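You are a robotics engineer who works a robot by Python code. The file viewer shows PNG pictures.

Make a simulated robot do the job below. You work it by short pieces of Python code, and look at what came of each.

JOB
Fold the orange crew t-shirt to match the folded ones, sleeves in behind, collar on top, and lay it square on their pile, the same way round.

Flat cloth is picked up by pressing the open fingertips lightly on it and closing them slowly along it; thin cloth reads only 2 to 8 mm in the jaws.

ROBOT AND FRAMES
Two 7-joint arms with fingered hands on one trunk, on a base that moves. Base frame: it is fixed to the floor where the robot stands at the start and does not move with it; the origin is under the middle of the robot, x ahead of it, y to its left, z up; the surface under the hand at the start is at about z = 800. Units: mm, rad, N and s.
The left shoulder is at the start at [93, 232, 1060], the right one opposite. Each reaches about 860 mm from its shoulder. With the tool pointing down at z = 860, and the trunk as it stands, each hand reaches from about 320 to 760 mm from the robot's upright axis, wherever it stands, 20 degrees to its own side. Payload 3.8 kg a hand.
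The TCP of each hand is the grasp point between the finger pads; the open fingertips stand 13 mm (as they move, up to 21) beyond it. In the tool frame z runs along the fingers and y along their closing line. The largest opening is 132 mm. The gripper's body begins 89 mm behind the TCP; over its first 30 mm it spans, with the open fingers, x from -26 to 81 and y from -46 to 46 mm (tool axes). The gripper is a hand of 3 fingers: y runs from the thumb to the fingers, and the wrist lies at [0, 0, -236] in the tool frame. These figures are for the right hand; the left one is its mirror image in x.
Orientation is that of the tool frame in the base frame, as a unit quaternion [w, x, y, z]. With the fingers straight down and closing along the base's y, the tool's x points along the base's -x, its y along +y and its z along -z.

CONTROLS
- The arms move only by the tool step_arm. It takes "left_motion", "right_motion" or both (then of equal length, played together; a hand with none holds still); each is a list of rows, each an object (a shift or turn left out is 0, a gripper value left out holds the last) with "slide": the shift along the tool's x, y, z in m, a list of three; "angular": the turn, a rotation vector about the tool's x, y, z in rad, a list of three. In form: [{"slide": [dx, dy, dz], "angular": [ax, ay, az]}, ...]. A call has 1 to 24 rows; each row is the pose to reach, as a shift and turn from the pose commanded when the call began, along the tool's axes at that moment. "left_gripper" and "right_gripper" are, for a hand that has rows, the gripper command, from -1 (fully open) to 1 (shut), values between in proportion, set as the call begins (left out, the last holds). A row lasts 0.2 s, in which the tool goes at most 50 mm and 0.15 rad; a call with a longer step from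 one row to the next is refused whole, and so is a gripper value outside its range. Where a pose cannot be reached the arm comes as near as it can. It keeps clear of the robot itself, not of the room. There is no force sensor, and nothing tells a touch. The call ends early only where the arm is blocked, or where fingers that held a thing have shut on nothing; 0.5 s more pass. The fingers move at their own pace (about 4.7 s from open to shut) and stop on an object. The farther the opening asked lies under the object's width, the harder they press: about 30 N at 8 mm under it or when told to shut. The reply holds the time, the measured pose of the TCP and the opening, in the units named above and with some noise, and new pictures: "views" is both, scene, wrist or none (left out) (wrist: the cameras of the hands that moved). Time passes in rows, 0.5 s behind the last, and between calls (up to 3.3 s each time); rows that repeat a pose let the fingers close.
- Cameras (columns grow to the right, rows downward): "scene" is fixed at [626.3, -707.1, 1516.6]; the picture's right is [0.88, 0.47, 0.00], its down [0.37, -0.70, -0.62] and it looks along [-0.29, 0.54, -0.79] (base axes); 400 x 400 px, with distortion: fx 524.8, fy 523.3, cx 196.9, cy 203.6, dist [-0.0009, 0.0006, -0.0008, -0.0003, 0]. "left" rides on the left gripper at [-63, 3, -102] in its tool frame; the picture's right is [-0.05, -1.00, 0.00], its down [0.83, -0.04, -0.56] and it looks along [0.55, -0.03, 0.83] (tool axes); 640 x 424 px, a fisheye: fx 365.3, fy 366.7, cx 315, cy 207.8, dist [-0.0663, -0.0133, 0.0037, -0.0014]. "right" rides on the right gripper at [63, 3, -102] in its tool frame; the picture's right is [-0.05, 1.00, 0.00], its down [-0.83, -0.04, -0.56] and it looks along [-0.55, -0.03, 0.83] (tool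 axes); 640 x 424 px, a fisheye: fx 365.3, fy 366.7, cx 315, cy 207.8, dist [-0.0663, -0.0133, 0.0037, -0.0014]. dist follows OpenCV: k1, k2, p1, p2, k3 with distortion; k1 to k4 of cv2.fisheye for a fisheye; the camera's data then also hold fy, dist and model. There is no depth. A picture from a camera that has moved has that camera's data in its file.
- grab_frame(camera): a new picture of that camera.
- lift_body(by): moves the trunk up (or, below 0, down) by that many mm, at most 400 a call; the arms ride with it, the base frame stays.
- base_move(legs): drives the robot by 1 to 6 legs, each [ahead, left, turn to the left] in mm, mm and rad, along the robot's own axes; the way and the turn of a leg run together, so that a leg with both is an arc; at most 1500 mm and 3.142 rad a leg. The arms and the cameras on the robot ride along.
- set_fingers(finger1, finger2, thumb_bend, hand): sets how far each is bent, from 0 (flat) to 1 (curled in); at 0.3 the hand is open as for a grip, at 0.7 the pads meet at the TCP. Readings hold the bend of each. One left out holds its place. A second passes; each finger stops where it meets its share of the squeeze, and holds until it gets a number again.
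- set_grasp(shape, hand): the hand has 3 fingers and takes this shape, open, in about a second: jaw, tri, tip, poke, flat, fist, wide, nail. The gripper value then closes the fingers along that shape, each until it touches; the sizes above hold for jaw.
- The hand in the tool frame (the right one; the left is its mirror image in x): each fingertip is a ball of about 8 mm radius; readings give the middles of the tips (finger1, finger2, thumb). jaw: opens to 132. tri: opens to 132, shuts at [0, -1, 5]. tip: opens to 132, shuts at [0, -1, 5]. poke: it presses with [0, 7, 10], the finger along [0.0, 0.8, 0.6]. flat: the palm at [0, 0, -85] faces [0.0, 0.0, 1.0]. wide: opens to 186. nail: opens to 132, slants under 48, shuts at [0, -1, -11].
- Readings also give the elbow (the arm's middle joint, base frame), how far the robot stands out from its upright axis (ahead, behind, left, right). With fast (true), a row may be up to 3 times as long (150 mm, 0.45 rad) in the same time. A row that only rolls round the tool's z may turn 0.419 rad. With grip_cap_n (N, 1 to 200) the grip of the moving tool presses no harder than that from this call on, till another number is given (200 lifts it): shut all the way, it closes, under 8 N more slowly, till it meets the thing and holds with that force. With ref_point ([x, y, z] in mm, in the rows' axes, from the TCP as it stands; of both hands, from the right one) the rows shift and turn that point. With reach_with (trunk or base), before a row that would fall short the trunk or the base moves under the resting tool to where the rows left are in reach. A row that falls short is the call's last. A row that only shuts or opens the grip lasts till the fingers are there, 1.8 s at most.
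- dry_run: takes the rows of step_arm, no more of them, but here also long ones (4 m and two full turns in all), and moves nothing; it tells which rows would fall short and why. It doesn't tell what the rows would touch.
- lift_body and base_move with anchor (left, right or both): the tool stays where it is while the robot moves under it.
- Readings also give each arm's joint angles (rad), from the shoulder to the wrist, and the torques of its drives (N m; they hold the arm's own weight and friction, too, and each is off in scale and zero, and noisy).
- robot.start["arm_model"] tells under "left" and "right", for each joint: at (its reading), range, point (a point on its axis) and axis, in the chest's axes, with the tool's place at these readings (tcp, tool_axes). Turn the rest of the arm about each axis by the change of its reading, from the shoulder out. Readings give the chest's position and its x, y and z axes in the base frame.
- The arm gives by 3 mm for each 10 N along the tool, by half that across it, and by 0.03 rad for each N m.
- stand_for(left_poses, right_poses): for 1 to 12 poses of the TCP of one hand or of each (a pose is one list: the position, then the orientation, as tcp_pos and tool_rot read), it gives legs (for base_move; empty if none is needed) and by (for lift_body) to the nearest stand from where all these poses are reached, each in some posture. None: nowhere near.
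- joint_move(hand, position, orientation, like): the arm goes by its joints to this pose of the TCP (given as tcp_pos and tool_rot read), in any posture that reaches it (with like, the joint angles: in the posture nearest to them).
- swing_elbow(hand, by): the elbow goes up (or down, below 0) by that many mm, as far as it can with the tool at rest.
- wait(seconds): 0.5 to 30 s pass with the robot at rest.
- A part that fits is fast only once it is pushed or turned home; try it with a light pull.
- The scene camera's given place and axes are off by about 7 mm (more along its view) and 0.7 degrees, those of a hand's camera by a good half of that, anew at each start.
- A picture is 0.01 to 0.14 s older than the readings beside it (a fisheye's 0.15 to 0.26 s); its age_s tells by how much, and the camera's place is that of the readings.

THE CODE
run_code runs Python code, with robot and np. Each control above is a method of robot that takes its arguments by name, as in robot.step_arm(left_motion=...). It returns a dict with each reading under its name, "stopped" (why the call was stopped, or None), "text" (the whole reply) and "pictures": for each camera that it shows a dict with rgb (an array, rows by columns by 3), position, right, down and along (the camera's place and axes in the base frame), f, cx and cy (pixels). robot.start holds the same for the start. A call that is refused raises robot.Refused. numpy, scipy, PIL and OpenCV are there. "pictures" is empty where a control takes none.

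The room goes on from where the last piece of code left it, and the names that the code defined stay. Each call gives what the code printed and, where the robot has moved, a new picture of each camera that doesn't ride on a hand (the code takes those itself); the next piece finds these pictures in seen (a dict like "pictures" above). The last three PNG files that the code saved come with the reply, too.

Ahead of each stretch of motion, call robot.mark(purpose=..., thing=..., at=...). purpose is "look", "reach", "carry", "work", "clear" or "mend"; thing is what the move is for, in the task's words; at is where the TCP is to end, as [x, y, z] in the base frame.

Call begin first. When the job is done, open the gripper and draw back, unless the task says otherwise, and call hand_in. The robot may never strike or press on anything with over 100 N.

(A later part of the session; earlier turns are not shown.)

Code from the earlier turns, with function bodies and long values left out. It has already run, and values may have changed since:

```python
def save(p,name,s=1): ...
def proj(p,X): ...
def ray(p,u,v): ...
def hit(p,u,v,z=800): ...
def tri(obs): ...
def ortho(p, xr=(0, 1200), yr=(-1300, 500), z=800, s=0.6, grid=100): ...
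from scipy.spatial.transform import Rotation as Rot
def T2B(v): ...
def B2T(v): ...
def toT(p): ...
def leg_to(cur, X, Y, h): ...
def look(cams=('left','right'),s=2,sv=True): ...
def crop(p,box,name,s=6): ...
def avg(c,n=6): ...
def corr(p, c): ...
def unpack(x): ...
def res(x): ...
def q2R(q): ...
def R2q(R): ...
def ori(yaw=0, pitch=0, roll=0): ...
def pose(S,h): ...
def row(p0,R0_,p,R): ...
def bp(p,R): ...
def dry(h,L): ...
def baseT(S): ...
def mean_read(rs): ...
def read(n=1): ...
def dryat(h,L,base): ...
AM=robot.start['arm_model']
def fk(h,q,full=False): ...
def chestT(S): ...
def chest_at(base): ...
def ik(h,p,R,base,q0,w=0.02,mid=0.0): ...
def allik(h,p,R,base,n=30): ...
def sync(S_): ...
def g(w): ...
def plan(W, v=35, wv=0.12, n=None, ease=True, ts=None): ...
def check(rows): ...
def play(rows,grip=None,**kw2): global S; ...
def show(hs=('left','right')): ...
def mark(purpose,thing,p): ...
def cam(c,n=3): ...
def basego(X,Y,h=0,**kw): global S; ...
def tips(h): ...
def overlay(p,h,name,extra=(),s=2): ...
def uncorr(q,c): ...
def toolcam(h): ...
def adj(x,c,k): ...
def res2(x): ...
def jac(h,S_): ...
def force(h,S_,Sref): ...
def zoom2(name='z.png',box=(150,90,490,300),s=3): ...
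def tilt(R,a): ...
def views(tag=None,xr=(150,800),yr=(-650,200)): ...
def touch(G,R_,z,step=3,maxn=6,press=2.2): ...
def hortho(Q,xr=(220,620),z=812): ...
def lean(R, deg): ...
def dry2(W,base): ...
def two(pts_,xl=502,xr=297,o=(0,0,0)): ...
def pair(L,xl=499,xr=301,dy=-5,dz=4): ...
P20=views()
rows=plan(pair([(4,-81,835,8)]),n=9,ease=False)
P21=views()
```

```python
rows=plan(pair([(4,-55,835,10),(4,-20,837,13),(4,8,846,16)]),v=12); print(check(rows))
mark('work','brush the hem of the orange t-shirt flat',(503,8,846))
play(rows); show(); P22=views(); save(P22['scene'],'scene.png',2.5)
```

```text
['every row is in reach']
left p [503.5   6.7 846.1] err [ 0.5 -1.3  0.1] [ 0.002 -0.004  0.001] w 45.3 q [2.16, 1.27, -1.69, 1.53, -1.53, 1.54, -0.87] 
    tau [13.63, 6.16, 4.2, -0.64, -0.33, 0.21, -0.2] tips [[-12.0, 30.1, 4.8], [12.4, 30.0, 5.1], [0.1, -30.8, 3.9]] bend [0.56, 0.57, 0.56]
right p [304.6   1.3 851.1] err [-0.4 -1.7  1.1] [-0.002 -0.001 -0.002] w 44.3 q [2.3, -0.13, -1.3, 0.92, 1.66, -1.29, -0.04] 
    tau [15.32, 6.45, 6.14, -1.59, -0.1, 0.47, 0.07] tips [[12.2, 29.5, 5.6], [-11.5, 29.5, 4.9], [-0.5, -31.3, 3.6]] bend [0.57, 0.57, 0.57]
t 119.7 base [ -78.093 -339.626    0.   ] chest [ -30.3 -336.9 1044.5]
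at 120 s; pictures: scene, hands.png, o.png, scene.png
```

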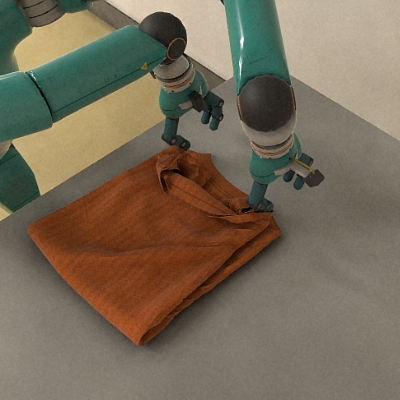

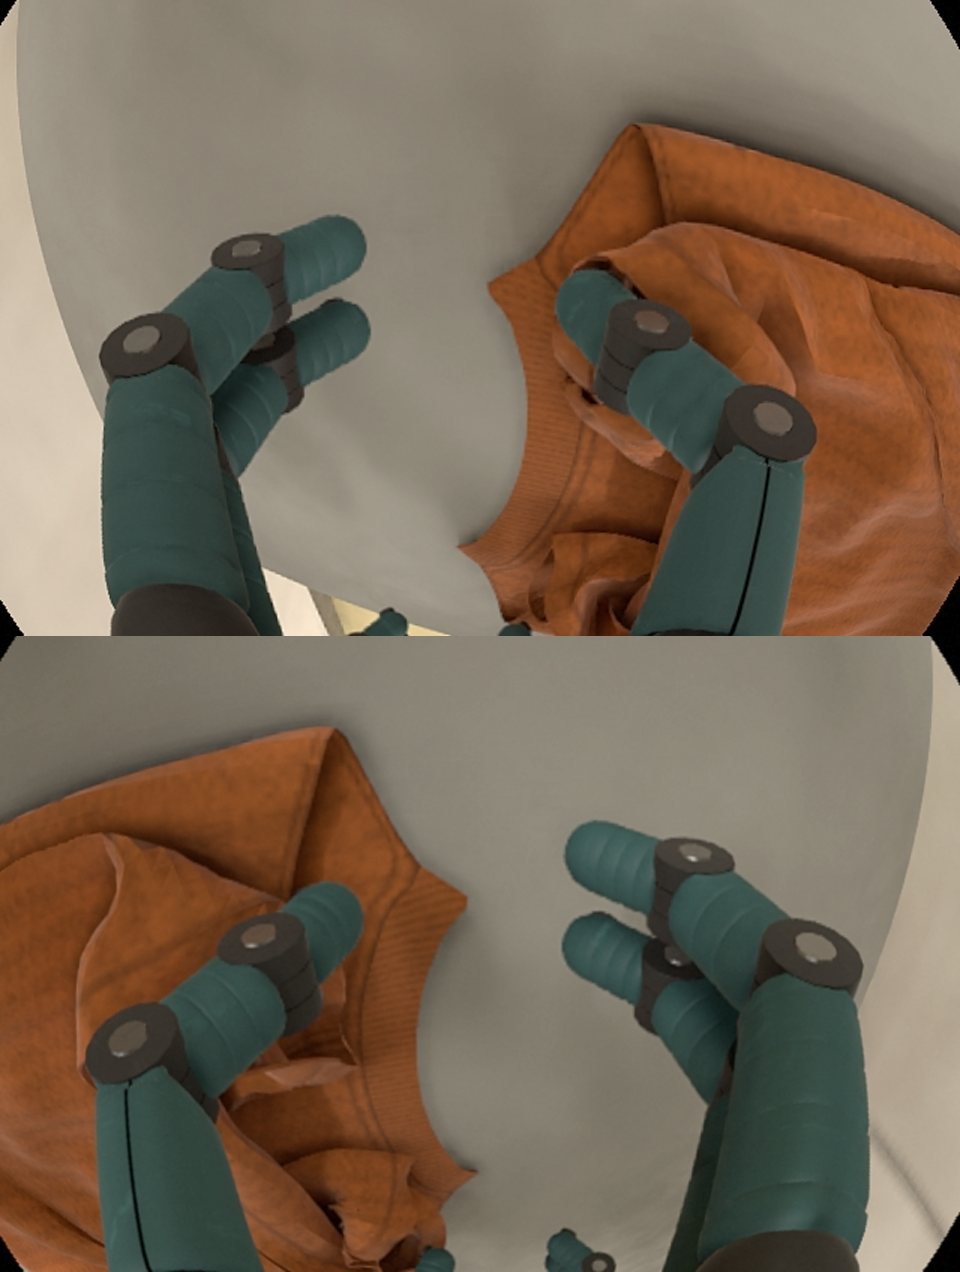

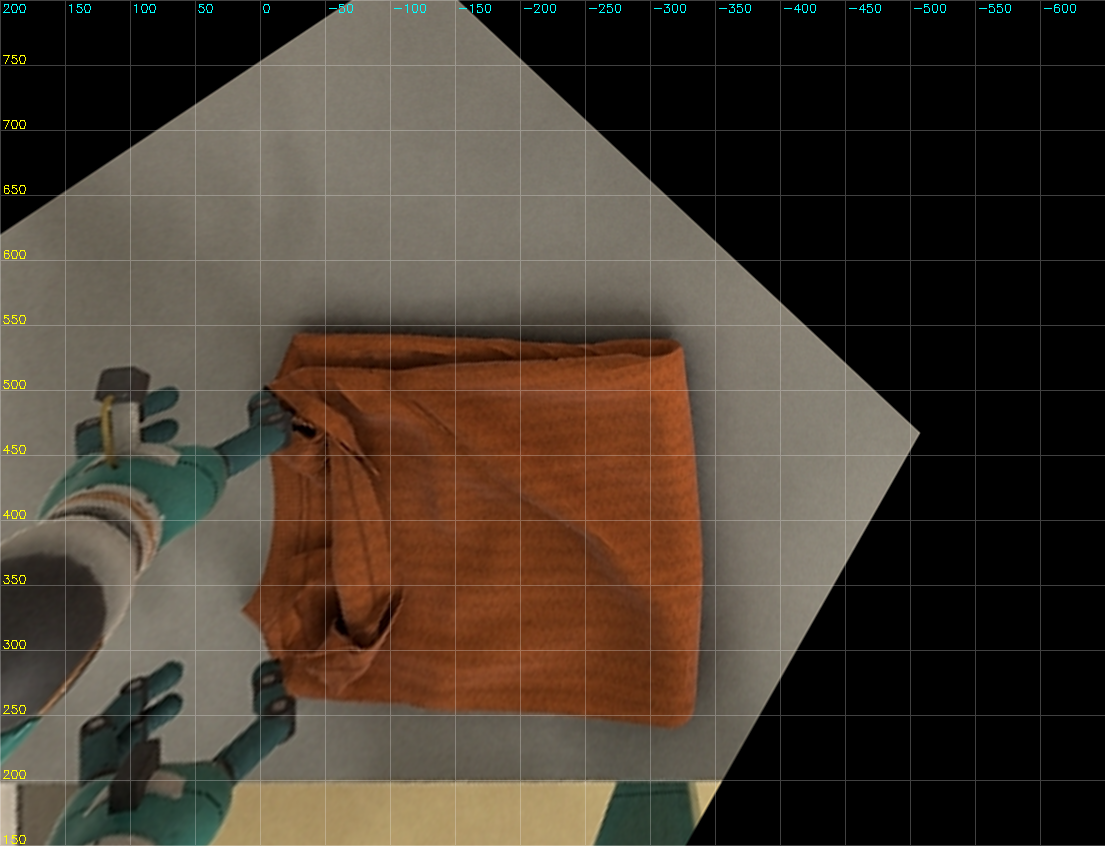

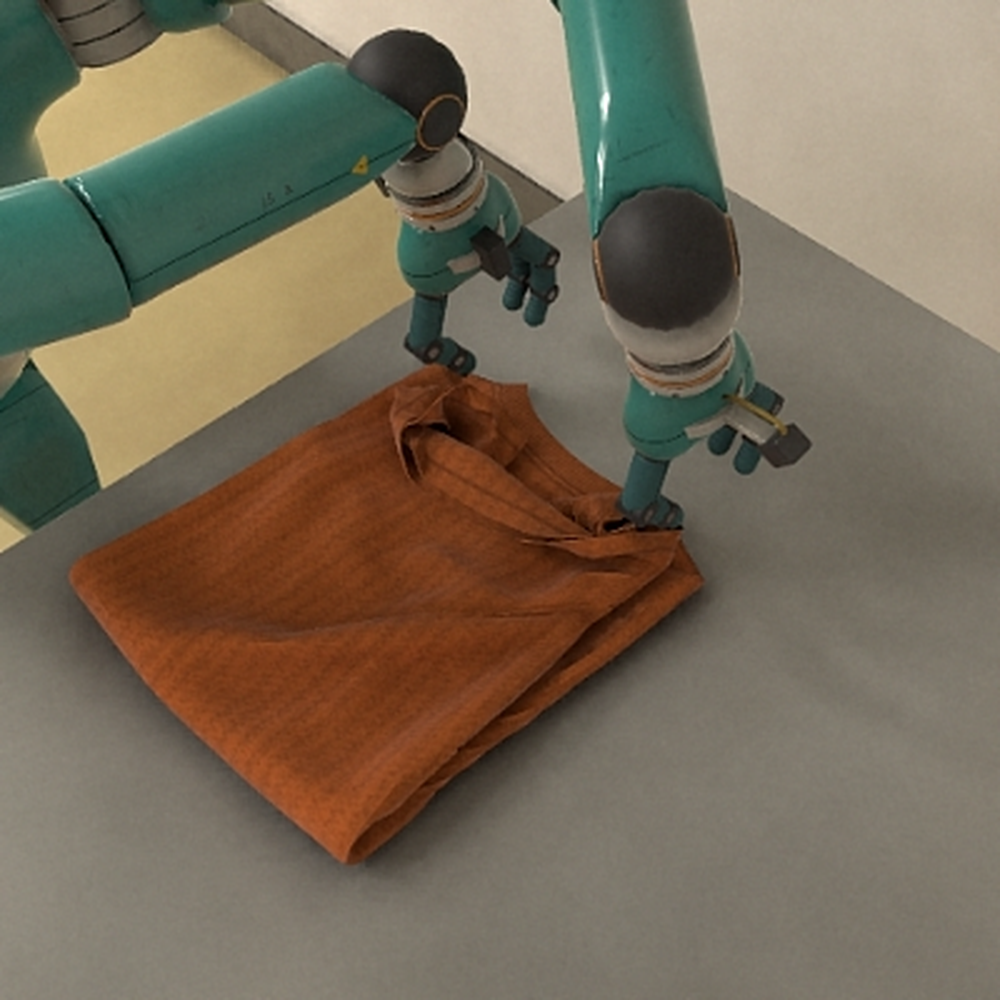

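```python
def pr(L,xl,xr): return {'left':[((xl,y,z),ori(0,0,r)) for y,z,r in L],'right':[((xr,y,z),ori(0,0,r)) for y,z,r in L]}
pick=[(-315,900,8),(-315,818,8),(-300,820,18),(-330,1000,5),(-420,1215,-15)]
lay=[(-950,1215,-15),(-1060,1215,-22),(-1110,1150,-25),(-1030,1140,-28),(-880,1000,-35),(-745,885,-40),(-690,890,-40)]
for base in [(-75,-365,-0.49),(-75,-340,-0.49),(-75,-340,-0.35)]:
    print('pick',base,dry2(pr(pick,505,288),base))
for base in [(22,-900,-0.49),(22,-930,-0.49),(22,-870,-0.49),(22,-930,-0.35),(22,-870,-0.62)]:
    print('lay',base,dry2(pr(lay,602,385),base))
W=pr(lay[1:],602,385)
print(robot.stand_for(left_poses=[bp(*x) for x in W['left']],right_poses=[bp(*x) for x in W['right']])['text'])
```

```text
pick (-75, -365, -0.49) ['right hand would fall short: row 5 (row 5: joint 1, 6 at its end (1 is at the shoulder); short by 50.0 mm and 0.07 rad; the last pose is in reach with the trunk moved by 50.0 mm; with reach_with the robot looks for a place from which the rows are in reach)']
pick (-75, -340, -0.49) ['right hand would fall short: row 5 (row 5: joint 1, 6 at its end (1 is at the shoulder); short by 44.0 mm and 0.07 rad; the last pose is in reach with the trunk moved by 50.0 mm; with reach_with the robot looks for a place from which the rows are in reach)']
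pick (-75, -340, -0.35) ['right hand would fall short: row 5 (row 5: joint 1, 6 at its end (1 is at the shoulder); short by 37.0 mm and 0.052 rad; the last pose is in reach with the trunk moved by 50.0 mm; with reach_with the robot looks for a place from which the rows are in reach)']
lay (22, -900, -0.49) ['right hand would fall short: row 1, 2, 3, 4, 6, 7 (row 1: joint 1, 6 at its end (1 is at the shoulder); short by 60.0 mm and 0.105 rad; no clear posture reaches the last pose from here; it does with the base -212.0 mm ahead and 212.0 to the left; with reach_with the robot looks for a place from which the rows are in reach)']
lay (22, -930, -0.49) ['right hand would fall short: row 1, 2, 3, 4, 5, 6, 7 (row 1: joint 1, 6 at its end (1 is at the shoulder); short by 70.0 mm and 0.122 rad; no clear posture reaches the last pose from here; it does with the base -318.0 mm ahead and 318.0 to the left; with reach_with the robot looks for a place from which the rows are in reach)']
lay (22, -870, -0.49) ['right hand would fall short: row 1, 2, 3, 6, 7 (row 1: joint 1, 6 at its end (1 is at the shoulder); short by 54.0 mm and 0.105 rad; no clear posture reaches the last pose from here; it does with the base -212.0 mm ahead and 212.0 to the left; with reach_with the robot looks for a place from which the rows are in reach)']
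lay (22, -930, -0.35) ['right hand would fall short: row 1, 2, 3, 4, 6, 7 (row 1: joint 1, 6 at its end (1 is at the shoulder); short by 60.0 mm and 0.087 rad; no clear posture reaches the last pose from here; it does with the base 0.0 mm ahead and 300.0 to the left; with reach_with the robot looks for a place from which the rows are in reach)']
lay (22, -870, -0.62) ['right hand would fall short: row 1, 2, 3, 6, 7 (row 1: joint 1, 6 at its end (1 is at the shoulder); short by 62.0 mm and 0.122 rad; no clear posture reaches the last pose from here; it does with the base -212.0 mm ahead and 212.0 to the left; with reach_with the robot looks for a place from which the rows are in reach)']
legs: None
by: None
at 120 s; pictures: scene
```

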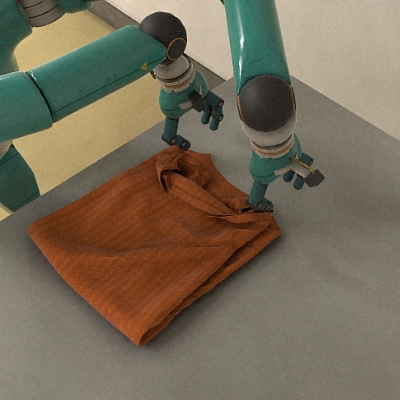

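```python
mark('clear','hem of the orange t-shirt',(503,8,966))
S=robot.lift_body(by=120); print(S['stopped']); sync(S); show(); print(S['chest axes'],S['trunk travel left (down, up)'],S['stands out'])
P23=views()
cp,cR=chestT(S); CH=(np.hypot(*(cp[:2]-baseT(S)[:2]))*np.sign(cp[0]-baseT(S)[0]),cp[2],np.arcsin(-cR[2,0])); print(CH)
def chest_at(base):
    Rz=Rot.from_euler('z',base[2]).as_matrix()
    return np.array([base[0],base[1],0])+Rz@[CH[0],0,CH[1]],Rz@Rot.from_euler('y',CH[2]).as_matrix()
def iktest(W,base):
    for h in W:
        q=np.array(S[h+'_joint angles']); out=[]; rg=np.array(AM[h]['range'])
        for p,R in W[h]:
            q,e,el=ik(h,p,R,base,q,0.02,0.15); m=np.minimum(q-rg[:,0],rg[:,1]-q); out.append('%d(j%d %.2f)'%(e,m.argmin()+1,m.min()))
        print('    ',h,' '.join(out))
pick=[(-315,900,8),(-315,818,8),(-300,820,18),(-330,1000,8),(-420,1215,0)]
lay=[(-950,1215,0),(-1060,1215,0),(-1110,1150,-5),(-1030,1140,-10),(-880,1000,-18),(-745,885,-25),(-690,890,-25)]
for base in [(-75,-365,-0.49),(-40,-365,-0.49),(-40,-400,-0.25),(-60,-440,0)]:
    print('pick',base); iktest(pr(pick,505,288),base)
for base in [(22,-870,-0.49),(60,-870,-0.49),(60,-920,-0.25),(60,-970,0),(100,-950,0)]:
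    print('lay',base); iktest(pr(lay,602,385),base)
```

```text
None
left p [502.9   6.8 964.9] err [0. 0. 0.] [0. 0. 0.] w 45.3 q [1.66, 1.01, -1.38, 1.22, -1.68, 1.64, -1.02] 
    tau [15.83, 9.87, 4.04, 0.53, -0.29, 0.2, -0.27] tips [[-12.0, 30.1, 4.8], [12.4, 30.0, 5.1], [0.1, -30.8, 3.9]] bend [0.56, 0.57, 0.56]
right p [304.6   1.3 970. ] err [0. 0. 0.] [0. 0. 0.] w 44.3 q [1.86, -0.39, -0.76, 0.57, 1.14, -1.48, -0.33] 
    tau [14.77, 5.94, 3.56, 3.73, 0.02, 0.36, 0.14] tips [[12.2, 29.5, 5.6], [-11.5, 29.5, 4.9], [-0.5, -31.3, 3.6]] bend [0.57, 0.57, 0.57]
t 122.8 base [ -77.999 -339.593    0.   ] chest [ -80.3 -336.9 1169.6]
[[0.9248, -0.3228, -0.2013], [0.3296, 0.9441, 0.0], [0.19, -0.0663, 0.9795]] [-465.0, 17.0] [670.0, 280.0, 480.0, 320.0]
(np.float64(-3.546829570193664), np.float64(1169.6000000000001), np.float64(0.20268490784431617))
pick (-75, -365, -0.49)
     left 0(j6 0.63) 0(j6 0.73) 0(j6 0.62) 0(j6 0.50) 0(j6 0.23)
     right 0(j2 0.46) 0(j2 0.39) 0(j2 0.45) 0(j2 0.58) 0(j6 0.27)
pick (-40, -365, -0.49)
     left 0(j6 0.63) 0(j6 0.73) 0(j6 0.62) 0(j6 0.50) 0(j6 0.25)
     right 0(j2 0.50) 0(j2 0.43) 0(j2 0.49) 0(j2 0.62) 0(j6 0.29)
pick (-40, -400, -0.25)
     left 0(j6 0.63) 0(j6 0.73) 0(j6 0.62) 0(j6 0.53) 0(j6 0.26)
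     right 0(j2 0.62) 0(j2 0.56) 0(j2 0.62) 0(j6 0.69) 0(j6 0.30)
pick (-60, -440, 0)
     left 0(j6 0.62) 0(j6 0.70) 0(j6 0.61) 0(j6 0.51) 1(j6 0.06)
     right 0(j2 0.75) 0(j2 0.69) 0(j2 0.75) 0(j6 0.69) 0(j6 0.30)
lay (22, -870, -0.49)
     left 0(j6 0.23) 7(j6 0.07) 3(j4 0.16) 0(j6 0.48) 0(j6 0.81) 0(j4 0.76) 0(j4 0.80)
     right 0(j6 0.26) 0(j6 0.27) 0(j6 0.37) 0(j6 0.36) 0(j2 0.42) 58(j2 0.05) 95(j2 0.05)
lay (60, -870, -0.49)
     left 0(j6 0.25) 0(j6 0.19) 0(j6 0.37) 0(j6 0.51) 0(j4 0.65) 0(j4 0.60) 0(j4 0.64)
     right 0(j6 0.29) 0(j6 0.29) 0(j6 0.38) 0(j6 0.37) 0(j6 0.46) 48(j2 0.05) 86(j2 0.05)
lay (60, -920, -0.25)
     left 0(j6 0.25) 3(j6 0.07) 0(j6 0.26) 0(j6 0.50) 0(j6 0.80) 0(j4 0.82) 0(j4 0.87)
     right 0(j6 0.30) 0(j6 0.29) 0(j6 0.37) 0(j6 0.37) 0(j6 0.44) 40(j2 0.05) 79(j2 0.05)
lay (60, -970, 0)
     left 0(j6 0.20) 23(j6 0.12) 17(j4 0.16) 0(j6 0.45) 0(j6 0.76) 0(j6 0.87) 0(j6 0.82)
     right 0(j6 0.30) 0(j6 0.29) 0(j6 0.35) 0(j6 0.36) 0(j6 0.43) 29(j2 0.05) 70(j2 0.05)
lay (100, -950, 0)
     left 0(j6 0.27) 7(j6 0.09) 1(j4 0.17) 0(j6 0.51) 0(j6 0.80) 0(j4 0.91) 0(j6 0.88)
     right 0(j6 0.31) 0(j6 0.28) 0(j4 0.28) 0(j6 0.36) 0(j6 0.47) 9(j2 0.05) 50(j2 0.05)
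at 123 s; pictures: scene, hands.png, o.png
```

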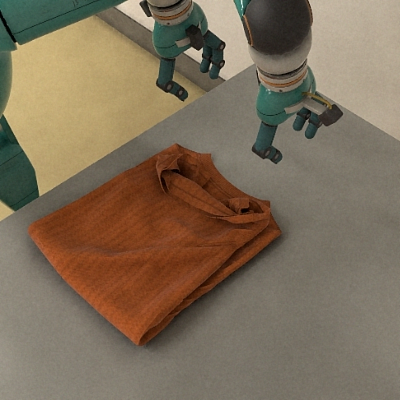

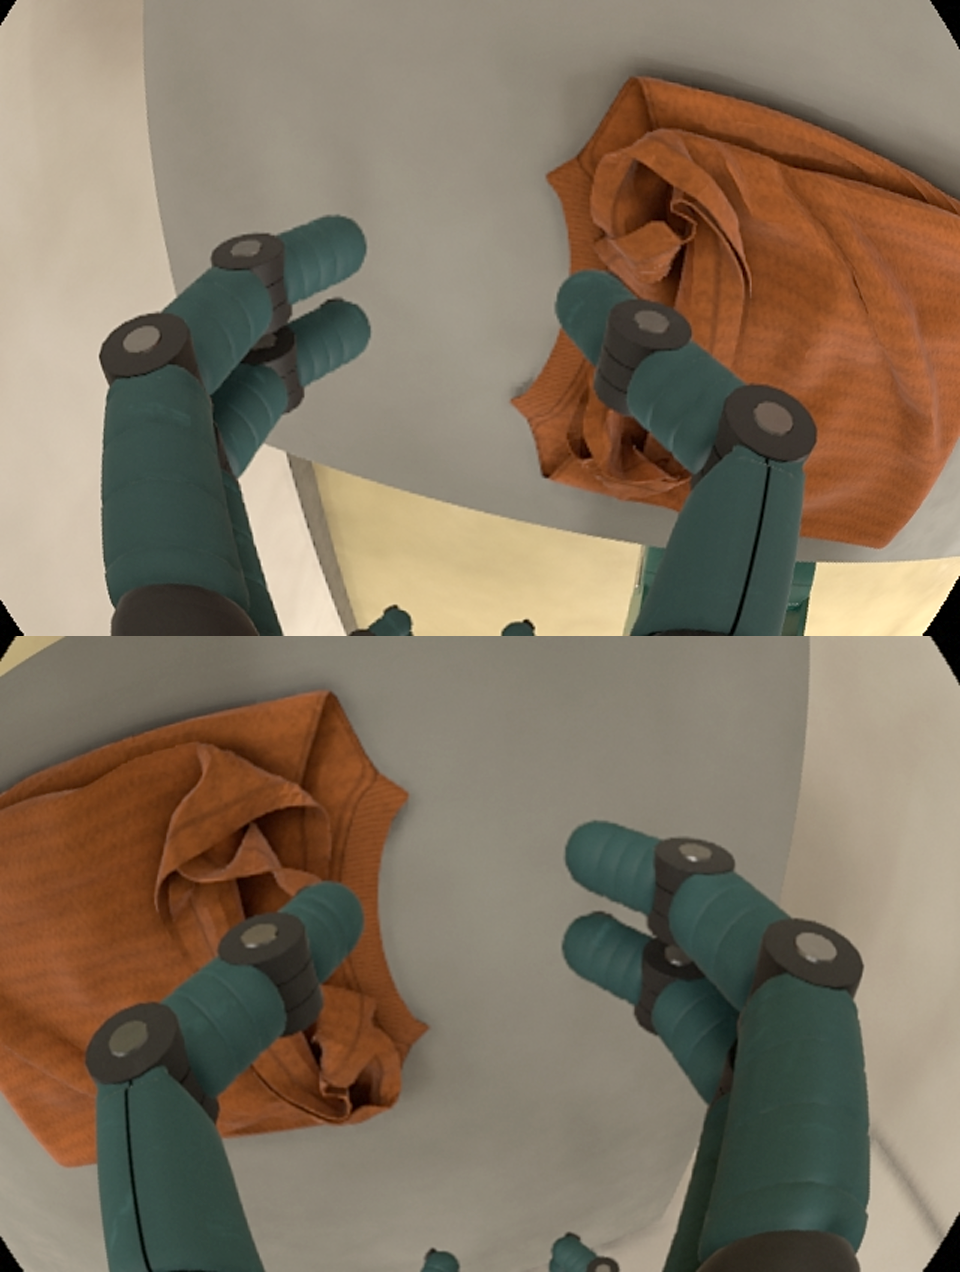

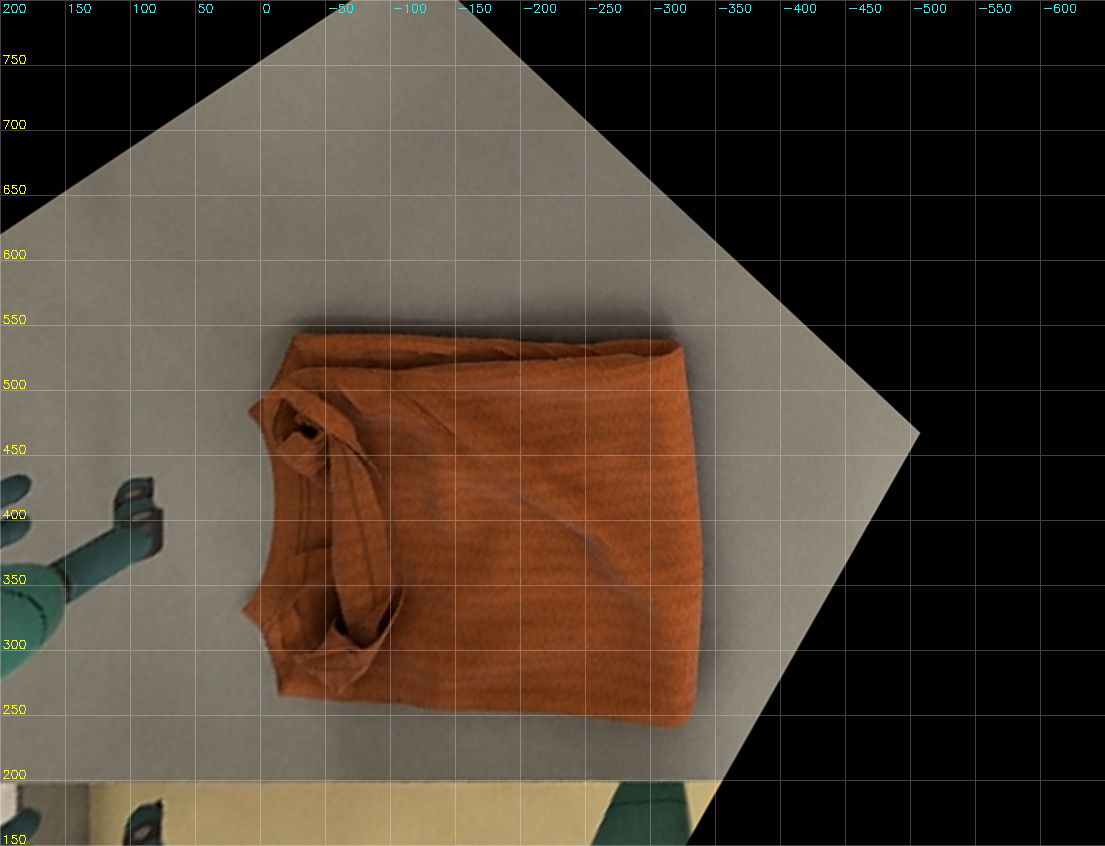

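```python
Q={c:cam(c,6) for c in('left','right','scene')}
crop(Q['left'],(330,40,560,350),'a.png',4); crop(Q['right'],(70,30,300,360),'b.png',4); crop(Q['scene'],(130,130,300,260),'c.png',7)
```

```text
at 123 s; pictures: a.png, b.png, c.png
```

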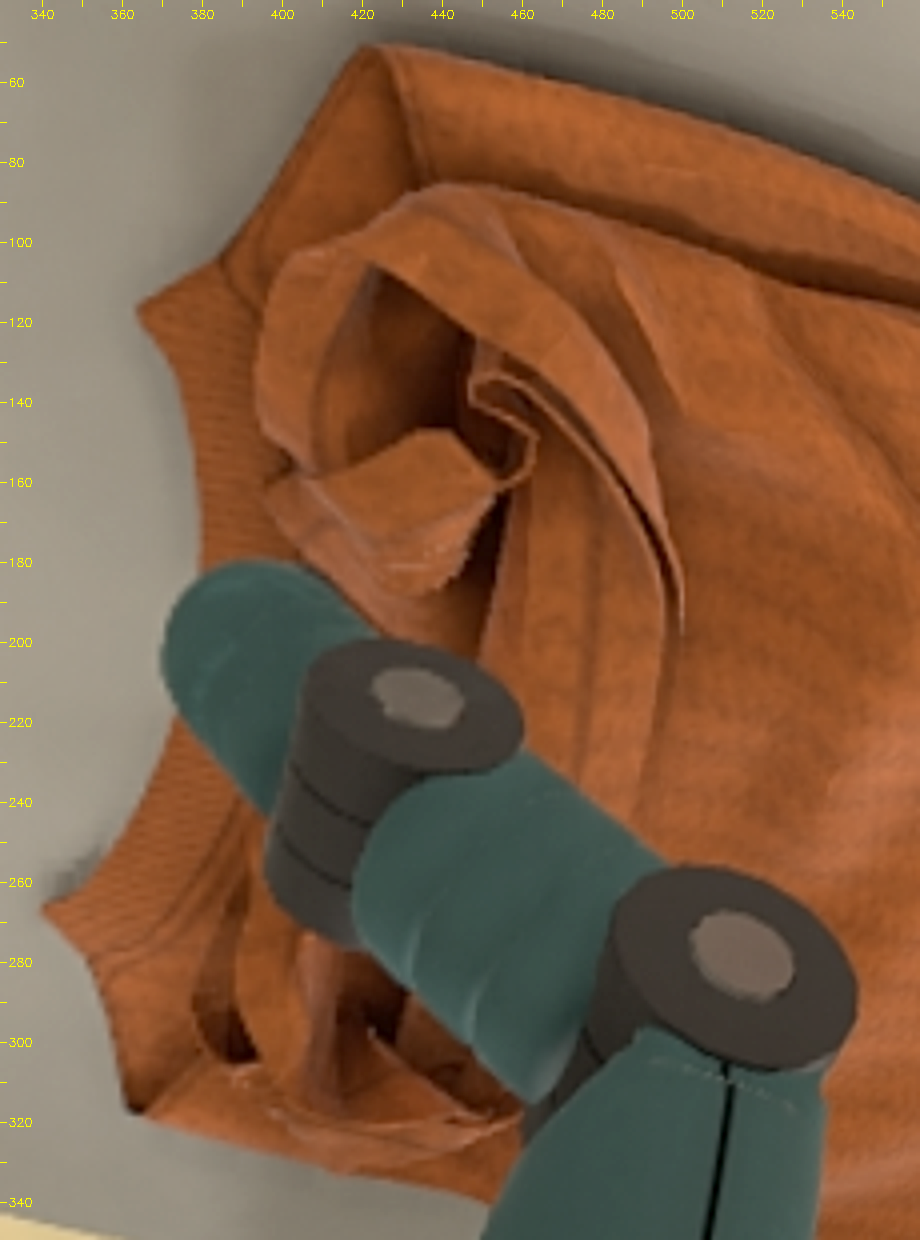

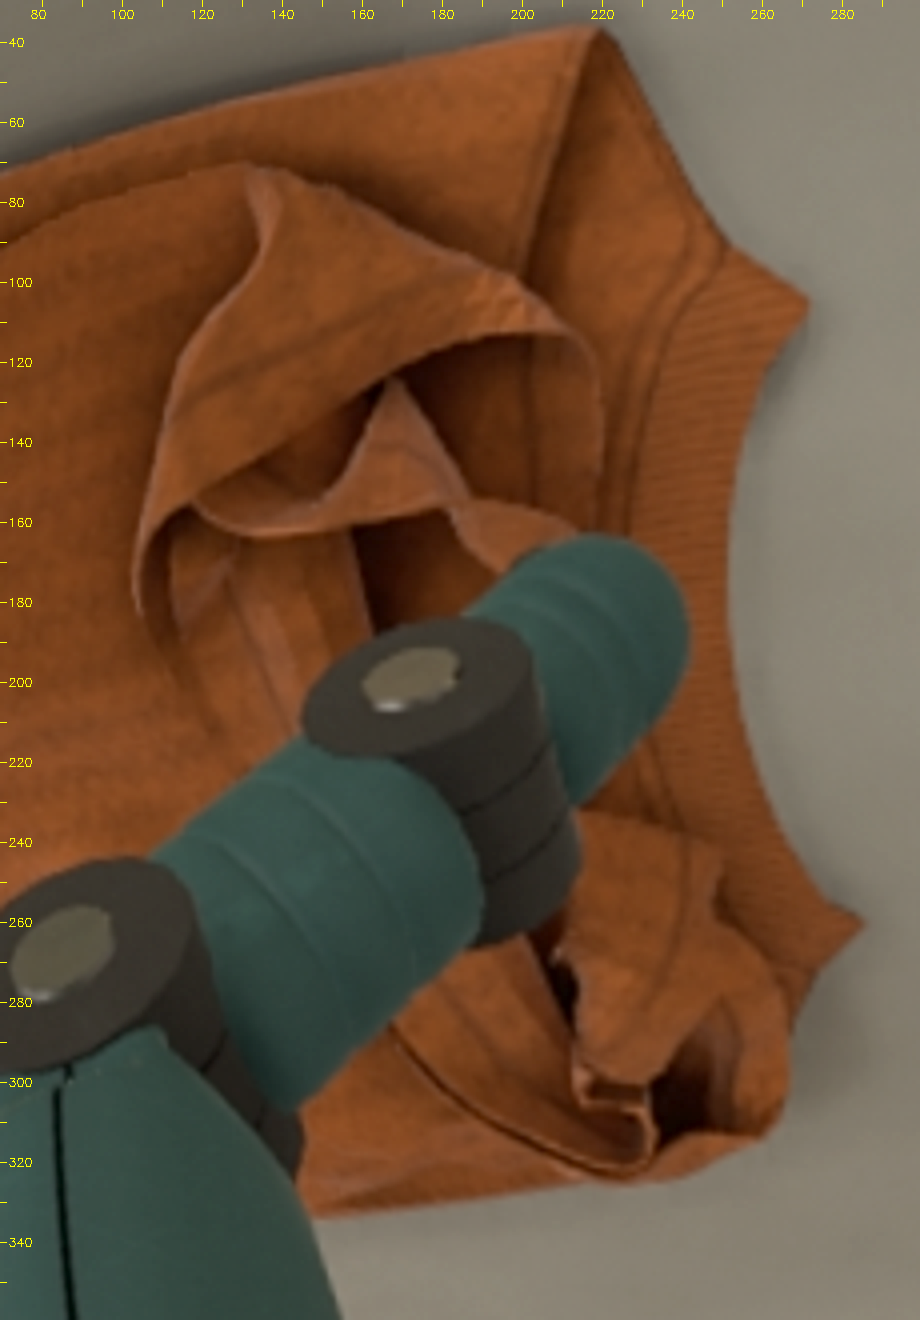

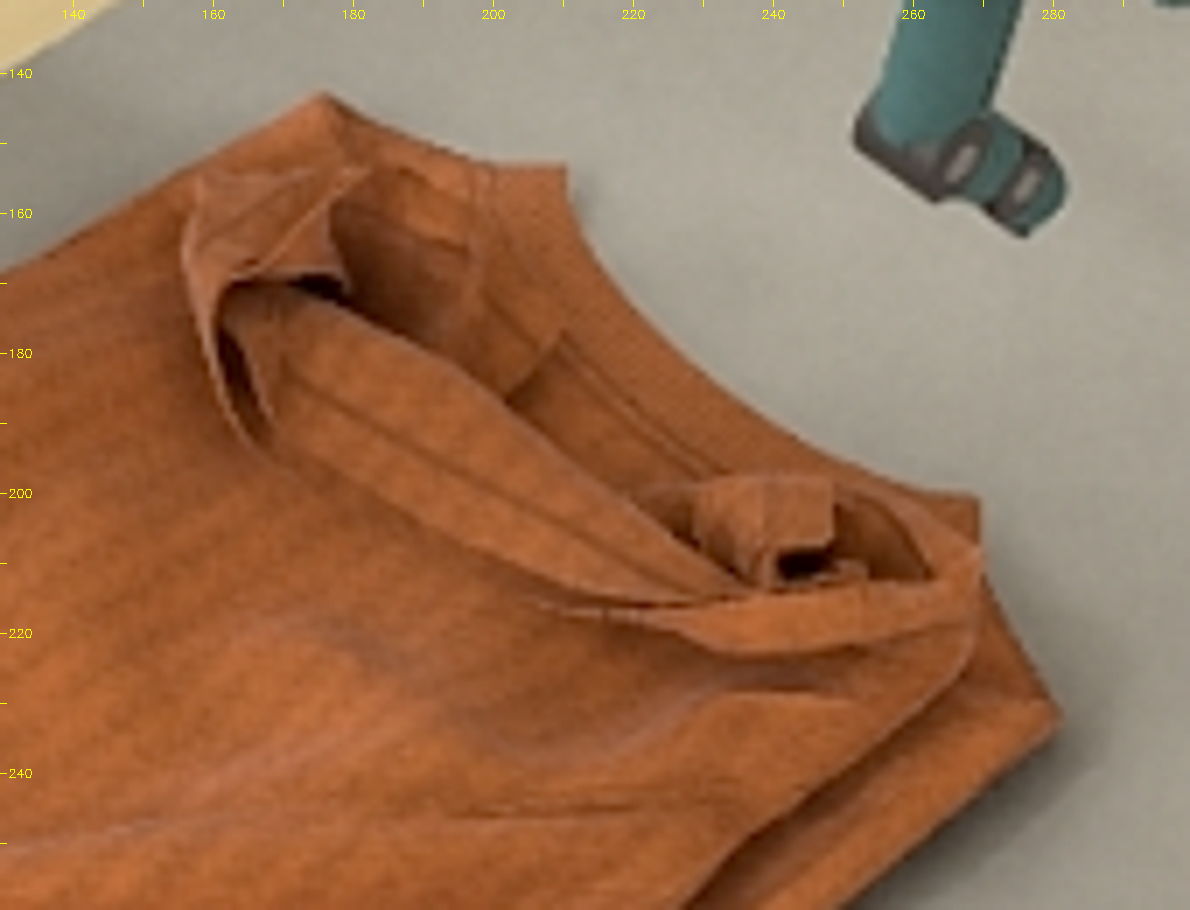

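```python
print(tri([(Q['left'],499.5,198),(Q['scene'],206,215.5),(Q['right'],165,281)]))
print(tri([(Q['right'],117,155),(Q['scene'],161,170.5)]))
print(tri([(Q['right'],114,202),(Q['scene'],168,193)]))
print(tri([(Q['left'],364,117),(Q['scene'],269,200.5),(Q['right'],285,260)]))
print(tri([(Q['left'],340,266),(Q['scene'],210.5,153),(Q['right'],271.5,105)]))
print(tri([(Q['left'],448,135),(Q['right'],233,316)]))
lay=[(-950,1215,0),(-1040,1215,-3),(-1105,1150,-8),(-1030,1140,-10),(-880,1000,-12),(-745,885,-12),(-700,890,-5)]
for base in [(60,-830,-0.49),(80,-850,-0.49),(80,-830,-0.62),(90,-880,-0.3),(100,-920,-0.15)]:
    print('lay',base); iktest(pr(lay,602,385),base)
for L in (lay[1:4],lay[3:]):
    W=pr(L,602,385)
    r_=robot.stand_for(left_poses=[bp(*x) for x in W['left']],right_poses=[bp(*x) for x in W['right']]); print(r_['text'],baseT(S))
```

```text
(array([ 449.5414709 , -102.74358146,  831.30308906]), [2.106850353223621, 4.759917804871844, 3.1812368866787364])
(array([326.75268039, -99.59578381, 840.16958558]), [0.6548211857566947, 0.6548211857567354])
(array([ 366.61536279, -118.40919098,  829.39117574]), [0.9800673379441877, 0.9800673379441933])
(array([482.05927959,  11.17207219, 804.06366946]), [1.0577819713629513, 1.136090726857795, 0.5631506186676223])
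(array([328.42330808,  16.66187716, 803.13822085]), [0.7398276888722272, 0.7790844925860312, 0.3271212453361245])
(array([495.53304291, -48.97614191, 848.74286545]), [0.59385766219315, 0.5938576621931668])
lay (60, -830, -0.49)
     left 0(j6 0.25) 0(j6 0.21) 0(j6 0.35) 0(j6 0.50) 0(j6 0.75) 0(j4 0.59) 0(j4 0.58)
     right 0(j6 0.29) 0(j6 0.27) 0(j6 0.36) 0(j6 0.38) 0(j6 0.53) 0(j2 0.14) 0(j2 0.10)
lay (80, -850, -0.49)
     left 0(j6 0.27) 0(j6 0.28) 0(j6 0.44) 0(j6 0.52) 0(j4 0.64) 0(j4 0.50) 0(j4 0.49)
     right 0(j6 0.30) 0(j6 0.28) 0(j6 0.37) 0(j6 0.38) 0(j6 0.54) 0(j2 0.10) 0(j2 0.05)
lay (80, -830, -0.62)
     left 0(j6 0.25) 0(j6 0.29) 0(j6 0.45) 0(j6 0.52) 0(j4 0.55) 0(j4 0.42) 0(j4 0.41)
     right 0(j6 0.29) 0(j6 0.28) 0(j6 0.37) 0(j6 0.38) 0(j6 0.54) 0(j2 0.05) 7(j2 0.05)
lay (90, -880, -0.3)
     left 0(j6 0.28) 0(j6 0.26) 0(j6 0.41) 0(j6 0.53) 0(j4 0.74) 0(j4 0.62) 0(j4 0.61)
     right 0(j6 0.31) 0(j6 0.28) 0(j6 0.35) 0(j6 0.37) 0(j6 0.54) 0(j2 0.17) 0(j2 0.13)
lay (100, -920, -0.15)
     left 0(j6 0.28) 0(j6 0.26) 0(j6 0.41) 0(j6 0.53) 0(j6 0.75) 0(j4 0.71) 0(j4 0.71)
     right 0(j6 0.31) 0(j6 0.28) 0(j6 0.34) 0(j6 0.37) 0(j6 0.54) 0(j2 0.18) 0(j2 0.13)
legs: [[225.0, -675.0, 0.0], [0.0, 0.0, -0.262]]
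by: 0.0 [ -77.99857348 -339.59258316    0.        ]
legs: [[150.0, -525.0, 0.0], [0.0, 0.0, -0.262]]
by: 0.0 [ -77.99857348 -339.59258316    0.        ]
at 123 s; pictures: scene
```

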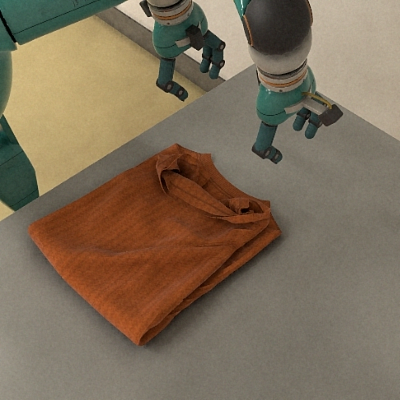

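```python
mark('reach','hem of the orange t-shirt',(402,-106,843))
basego(0,-400,-0.26); show()
W={'left':[((480,-150,915),ori(-5,0,20)),((402,-118,868),ori(0,0,22)),((402,-106,842),ori(0,0,22))],
   'right':[((345,-275,950),ori(-5,0,11)),((292,-318,925),ori(0,0,8)),((288,-320,915),ori(0,0,8))]}
rows=plan(W,v=30); c_=check(rows); print(len(rows['left']),c_)
if 'every row' in c_[0]:
    play(rows); show(); P24=views()
```

```text
stopped None
left p [ 651.2 -214.6  966.4] err [0. 0. 0.] [0. 0. 0.] w 45.3 q [1.66, 1.02, -1.38, 1.22, -1.68, 1.65, -1.02] 
    tau [15.16, 9.0, 3.7, -0.71, -0.29, 0.03, -0.25] tips [[-12.0, 30.1, 4.8], [12.4, 30.0, 5.1], [0.1, -30.8, 3.9]] bend [0.56, 0.57, 0.56]
right p [ 458.1 -168.5  970.6] err [0. 0. 0.] [0. 0. 0.] w 44.3 q [1.86, -0.39, -0.76, 0.57, 1.14, -1.48, -0.33] 
    tau [14.21, 5.22, 3.76, 3.31, 0.01, 0.41, 0.13] tips [[12.2, 29.5, 5.6], [-11.5, 29.5, 4.9], [-0.5, -31.3, 3.6]] bend [0.57, 0.57, 0.57]
t 124.7 base [   2.631 -398.548   -0.258] chest [  -1.6 -395.8 1169.5]
13 ['every row is in reach']
left p [ 402.6 -107.5  841.6] err [ 0.6 -1.5 -0.4] [0.007 0.    0.003] w 45.3 q [1.29, 1.48, -1.49, 2.24, -1.88, 1.51, -0.19] 
    tau [9.99, 10.17, 2.97, 1.12, -0.18, 0.61, -0.17] tips [[-12.0, 30.1, 4.8], [12.4, 30.0, 5.1], [0.1, -30.8, 3.9]] bend [0.56, 0.57, 0.56]
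right p [ 289.3 -320.6  914.9] err [ 1.3 -0.6 -0.1] [-0.003 -0.004  0.001] w 44.3 q [1.48, 0.13, -1.13, 1.86, 1.28, -1.69, 0.09] 
    tau [13.68, 1.43, 7.23, 1.61, -0.1, 0.27, 0.09] tips [[12.2, 29.5, 5.6], [-11.5, 29.5, 4.9], [-0.5, -31.3, 3.6]] bend [0.57, 0.57, 0.57]
t 128.4 base [   2.758 -398.609   -0.258] chest [  -0.9 -396.5 1169.7]
at 128 s; pictures: scene, hands.png, o.png
```

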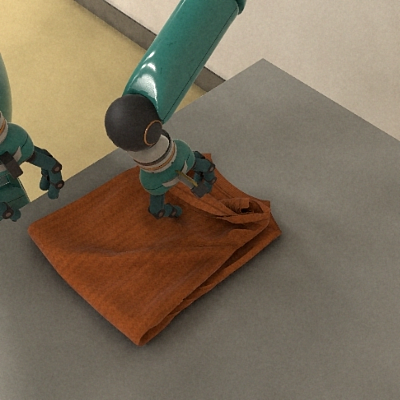

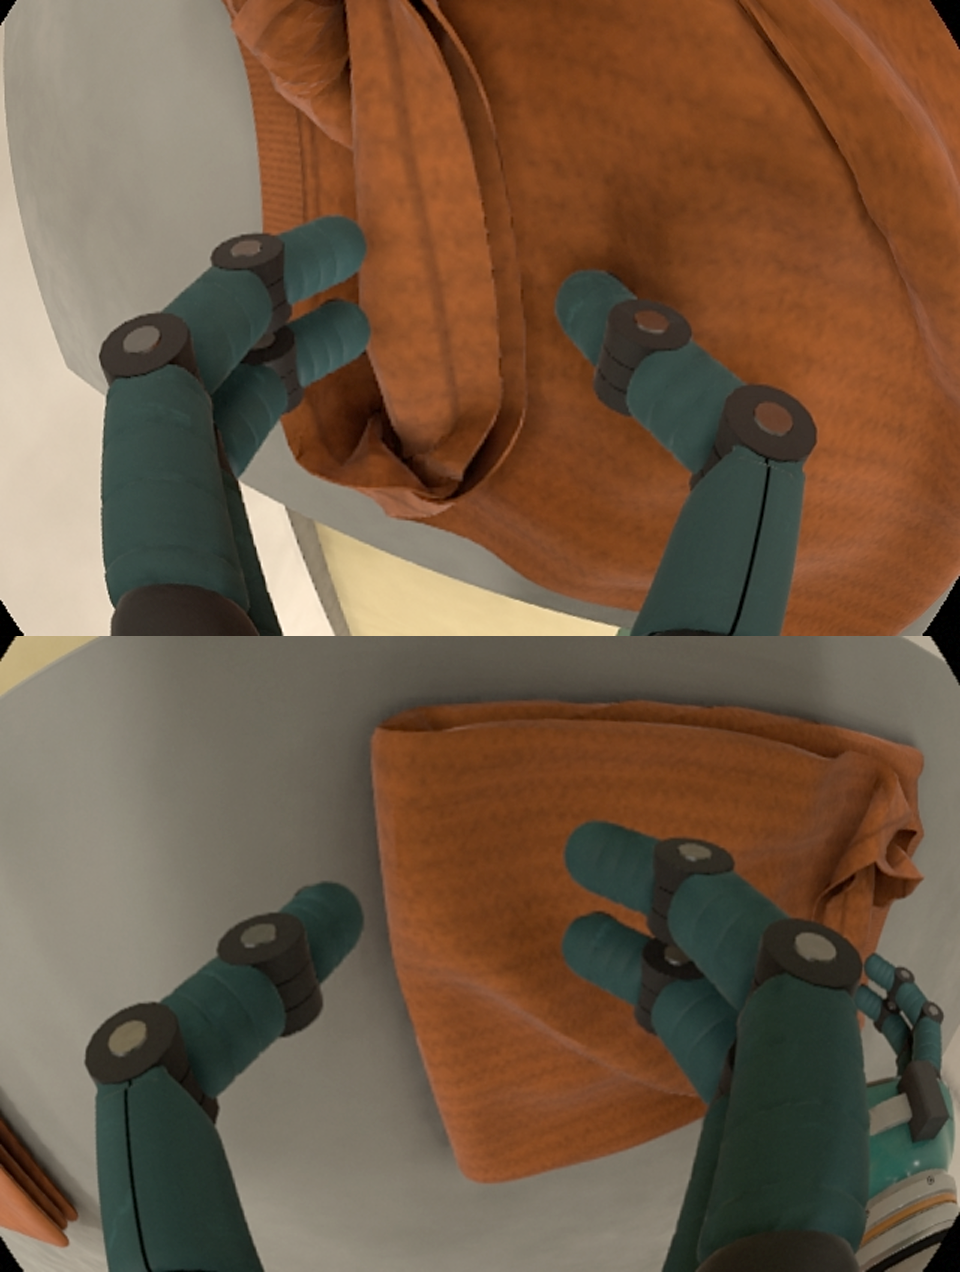

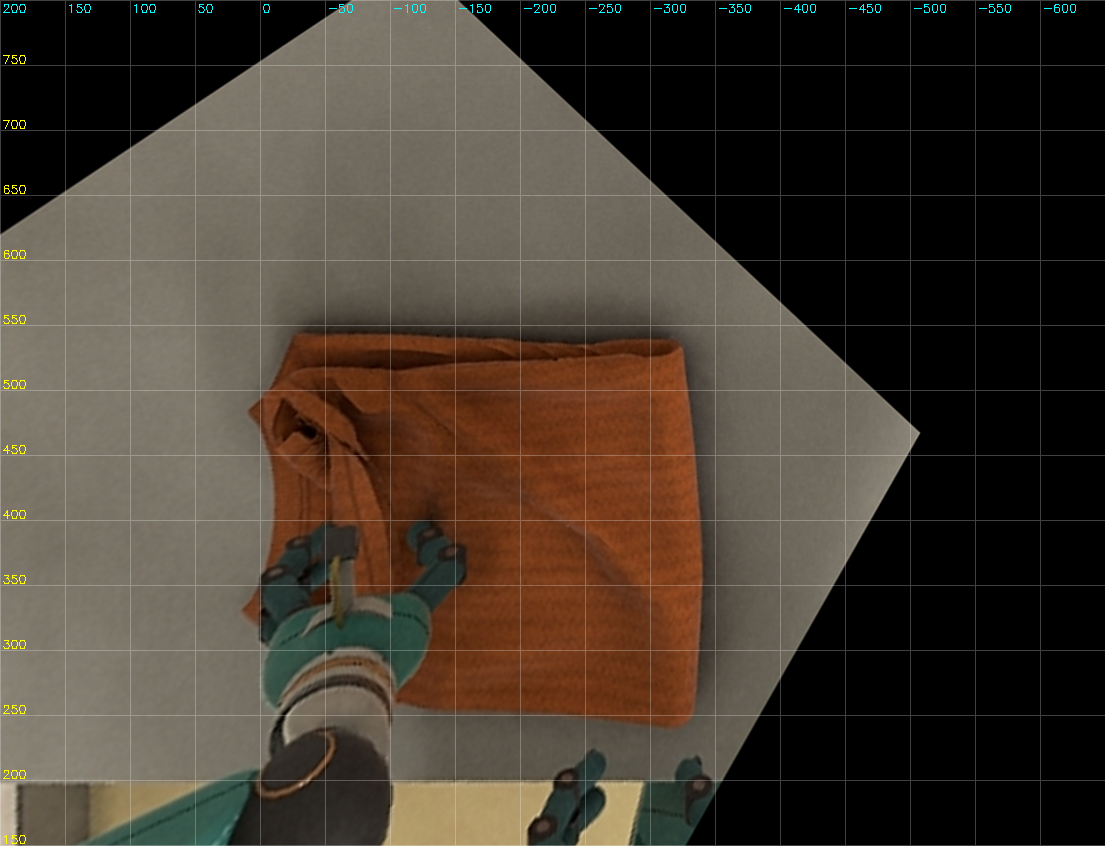

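```python
W={'left':[((402,-60,841),ori(0,0,22)),((402,-15,840),ori(0,0,22)),((404,20,846),ori(0,0,22))]}
rows=plan(W,v=13); print(check(rows))
mark('work','smooth the hem of the orange t-shirt',(404,20,846))
play(rows); show(['left']); P25=views(); crop(P25['scene'],(10,120,310,360),'c.png',4)
```

```text
['every row is in reach']
left p [404.8  18.8 846. ] err [ 0.8 -1.2  0. ] [ 0.002 -0.004 -0.002] w 45.3 q [1.16, 1.81, -1.51, 2.18, -1.92, 1.28, -0.52] 
    tau [6.78, 12.2, 3.76, 0.66, -0.34, 0.36, -0.12] tips [[-12.0, 30.1, 4.8], [12.4, 30.0, 5.1], [0.1, -30.8, 3.9]] bend [0.56, 0.57, 0.56]
t 131.2 base [   2.758 -398.609   -0.258] chest [  -1.  -396.4 1169.7]
at 131 s; pictures: scene, hands.png, o.png, c.png
```

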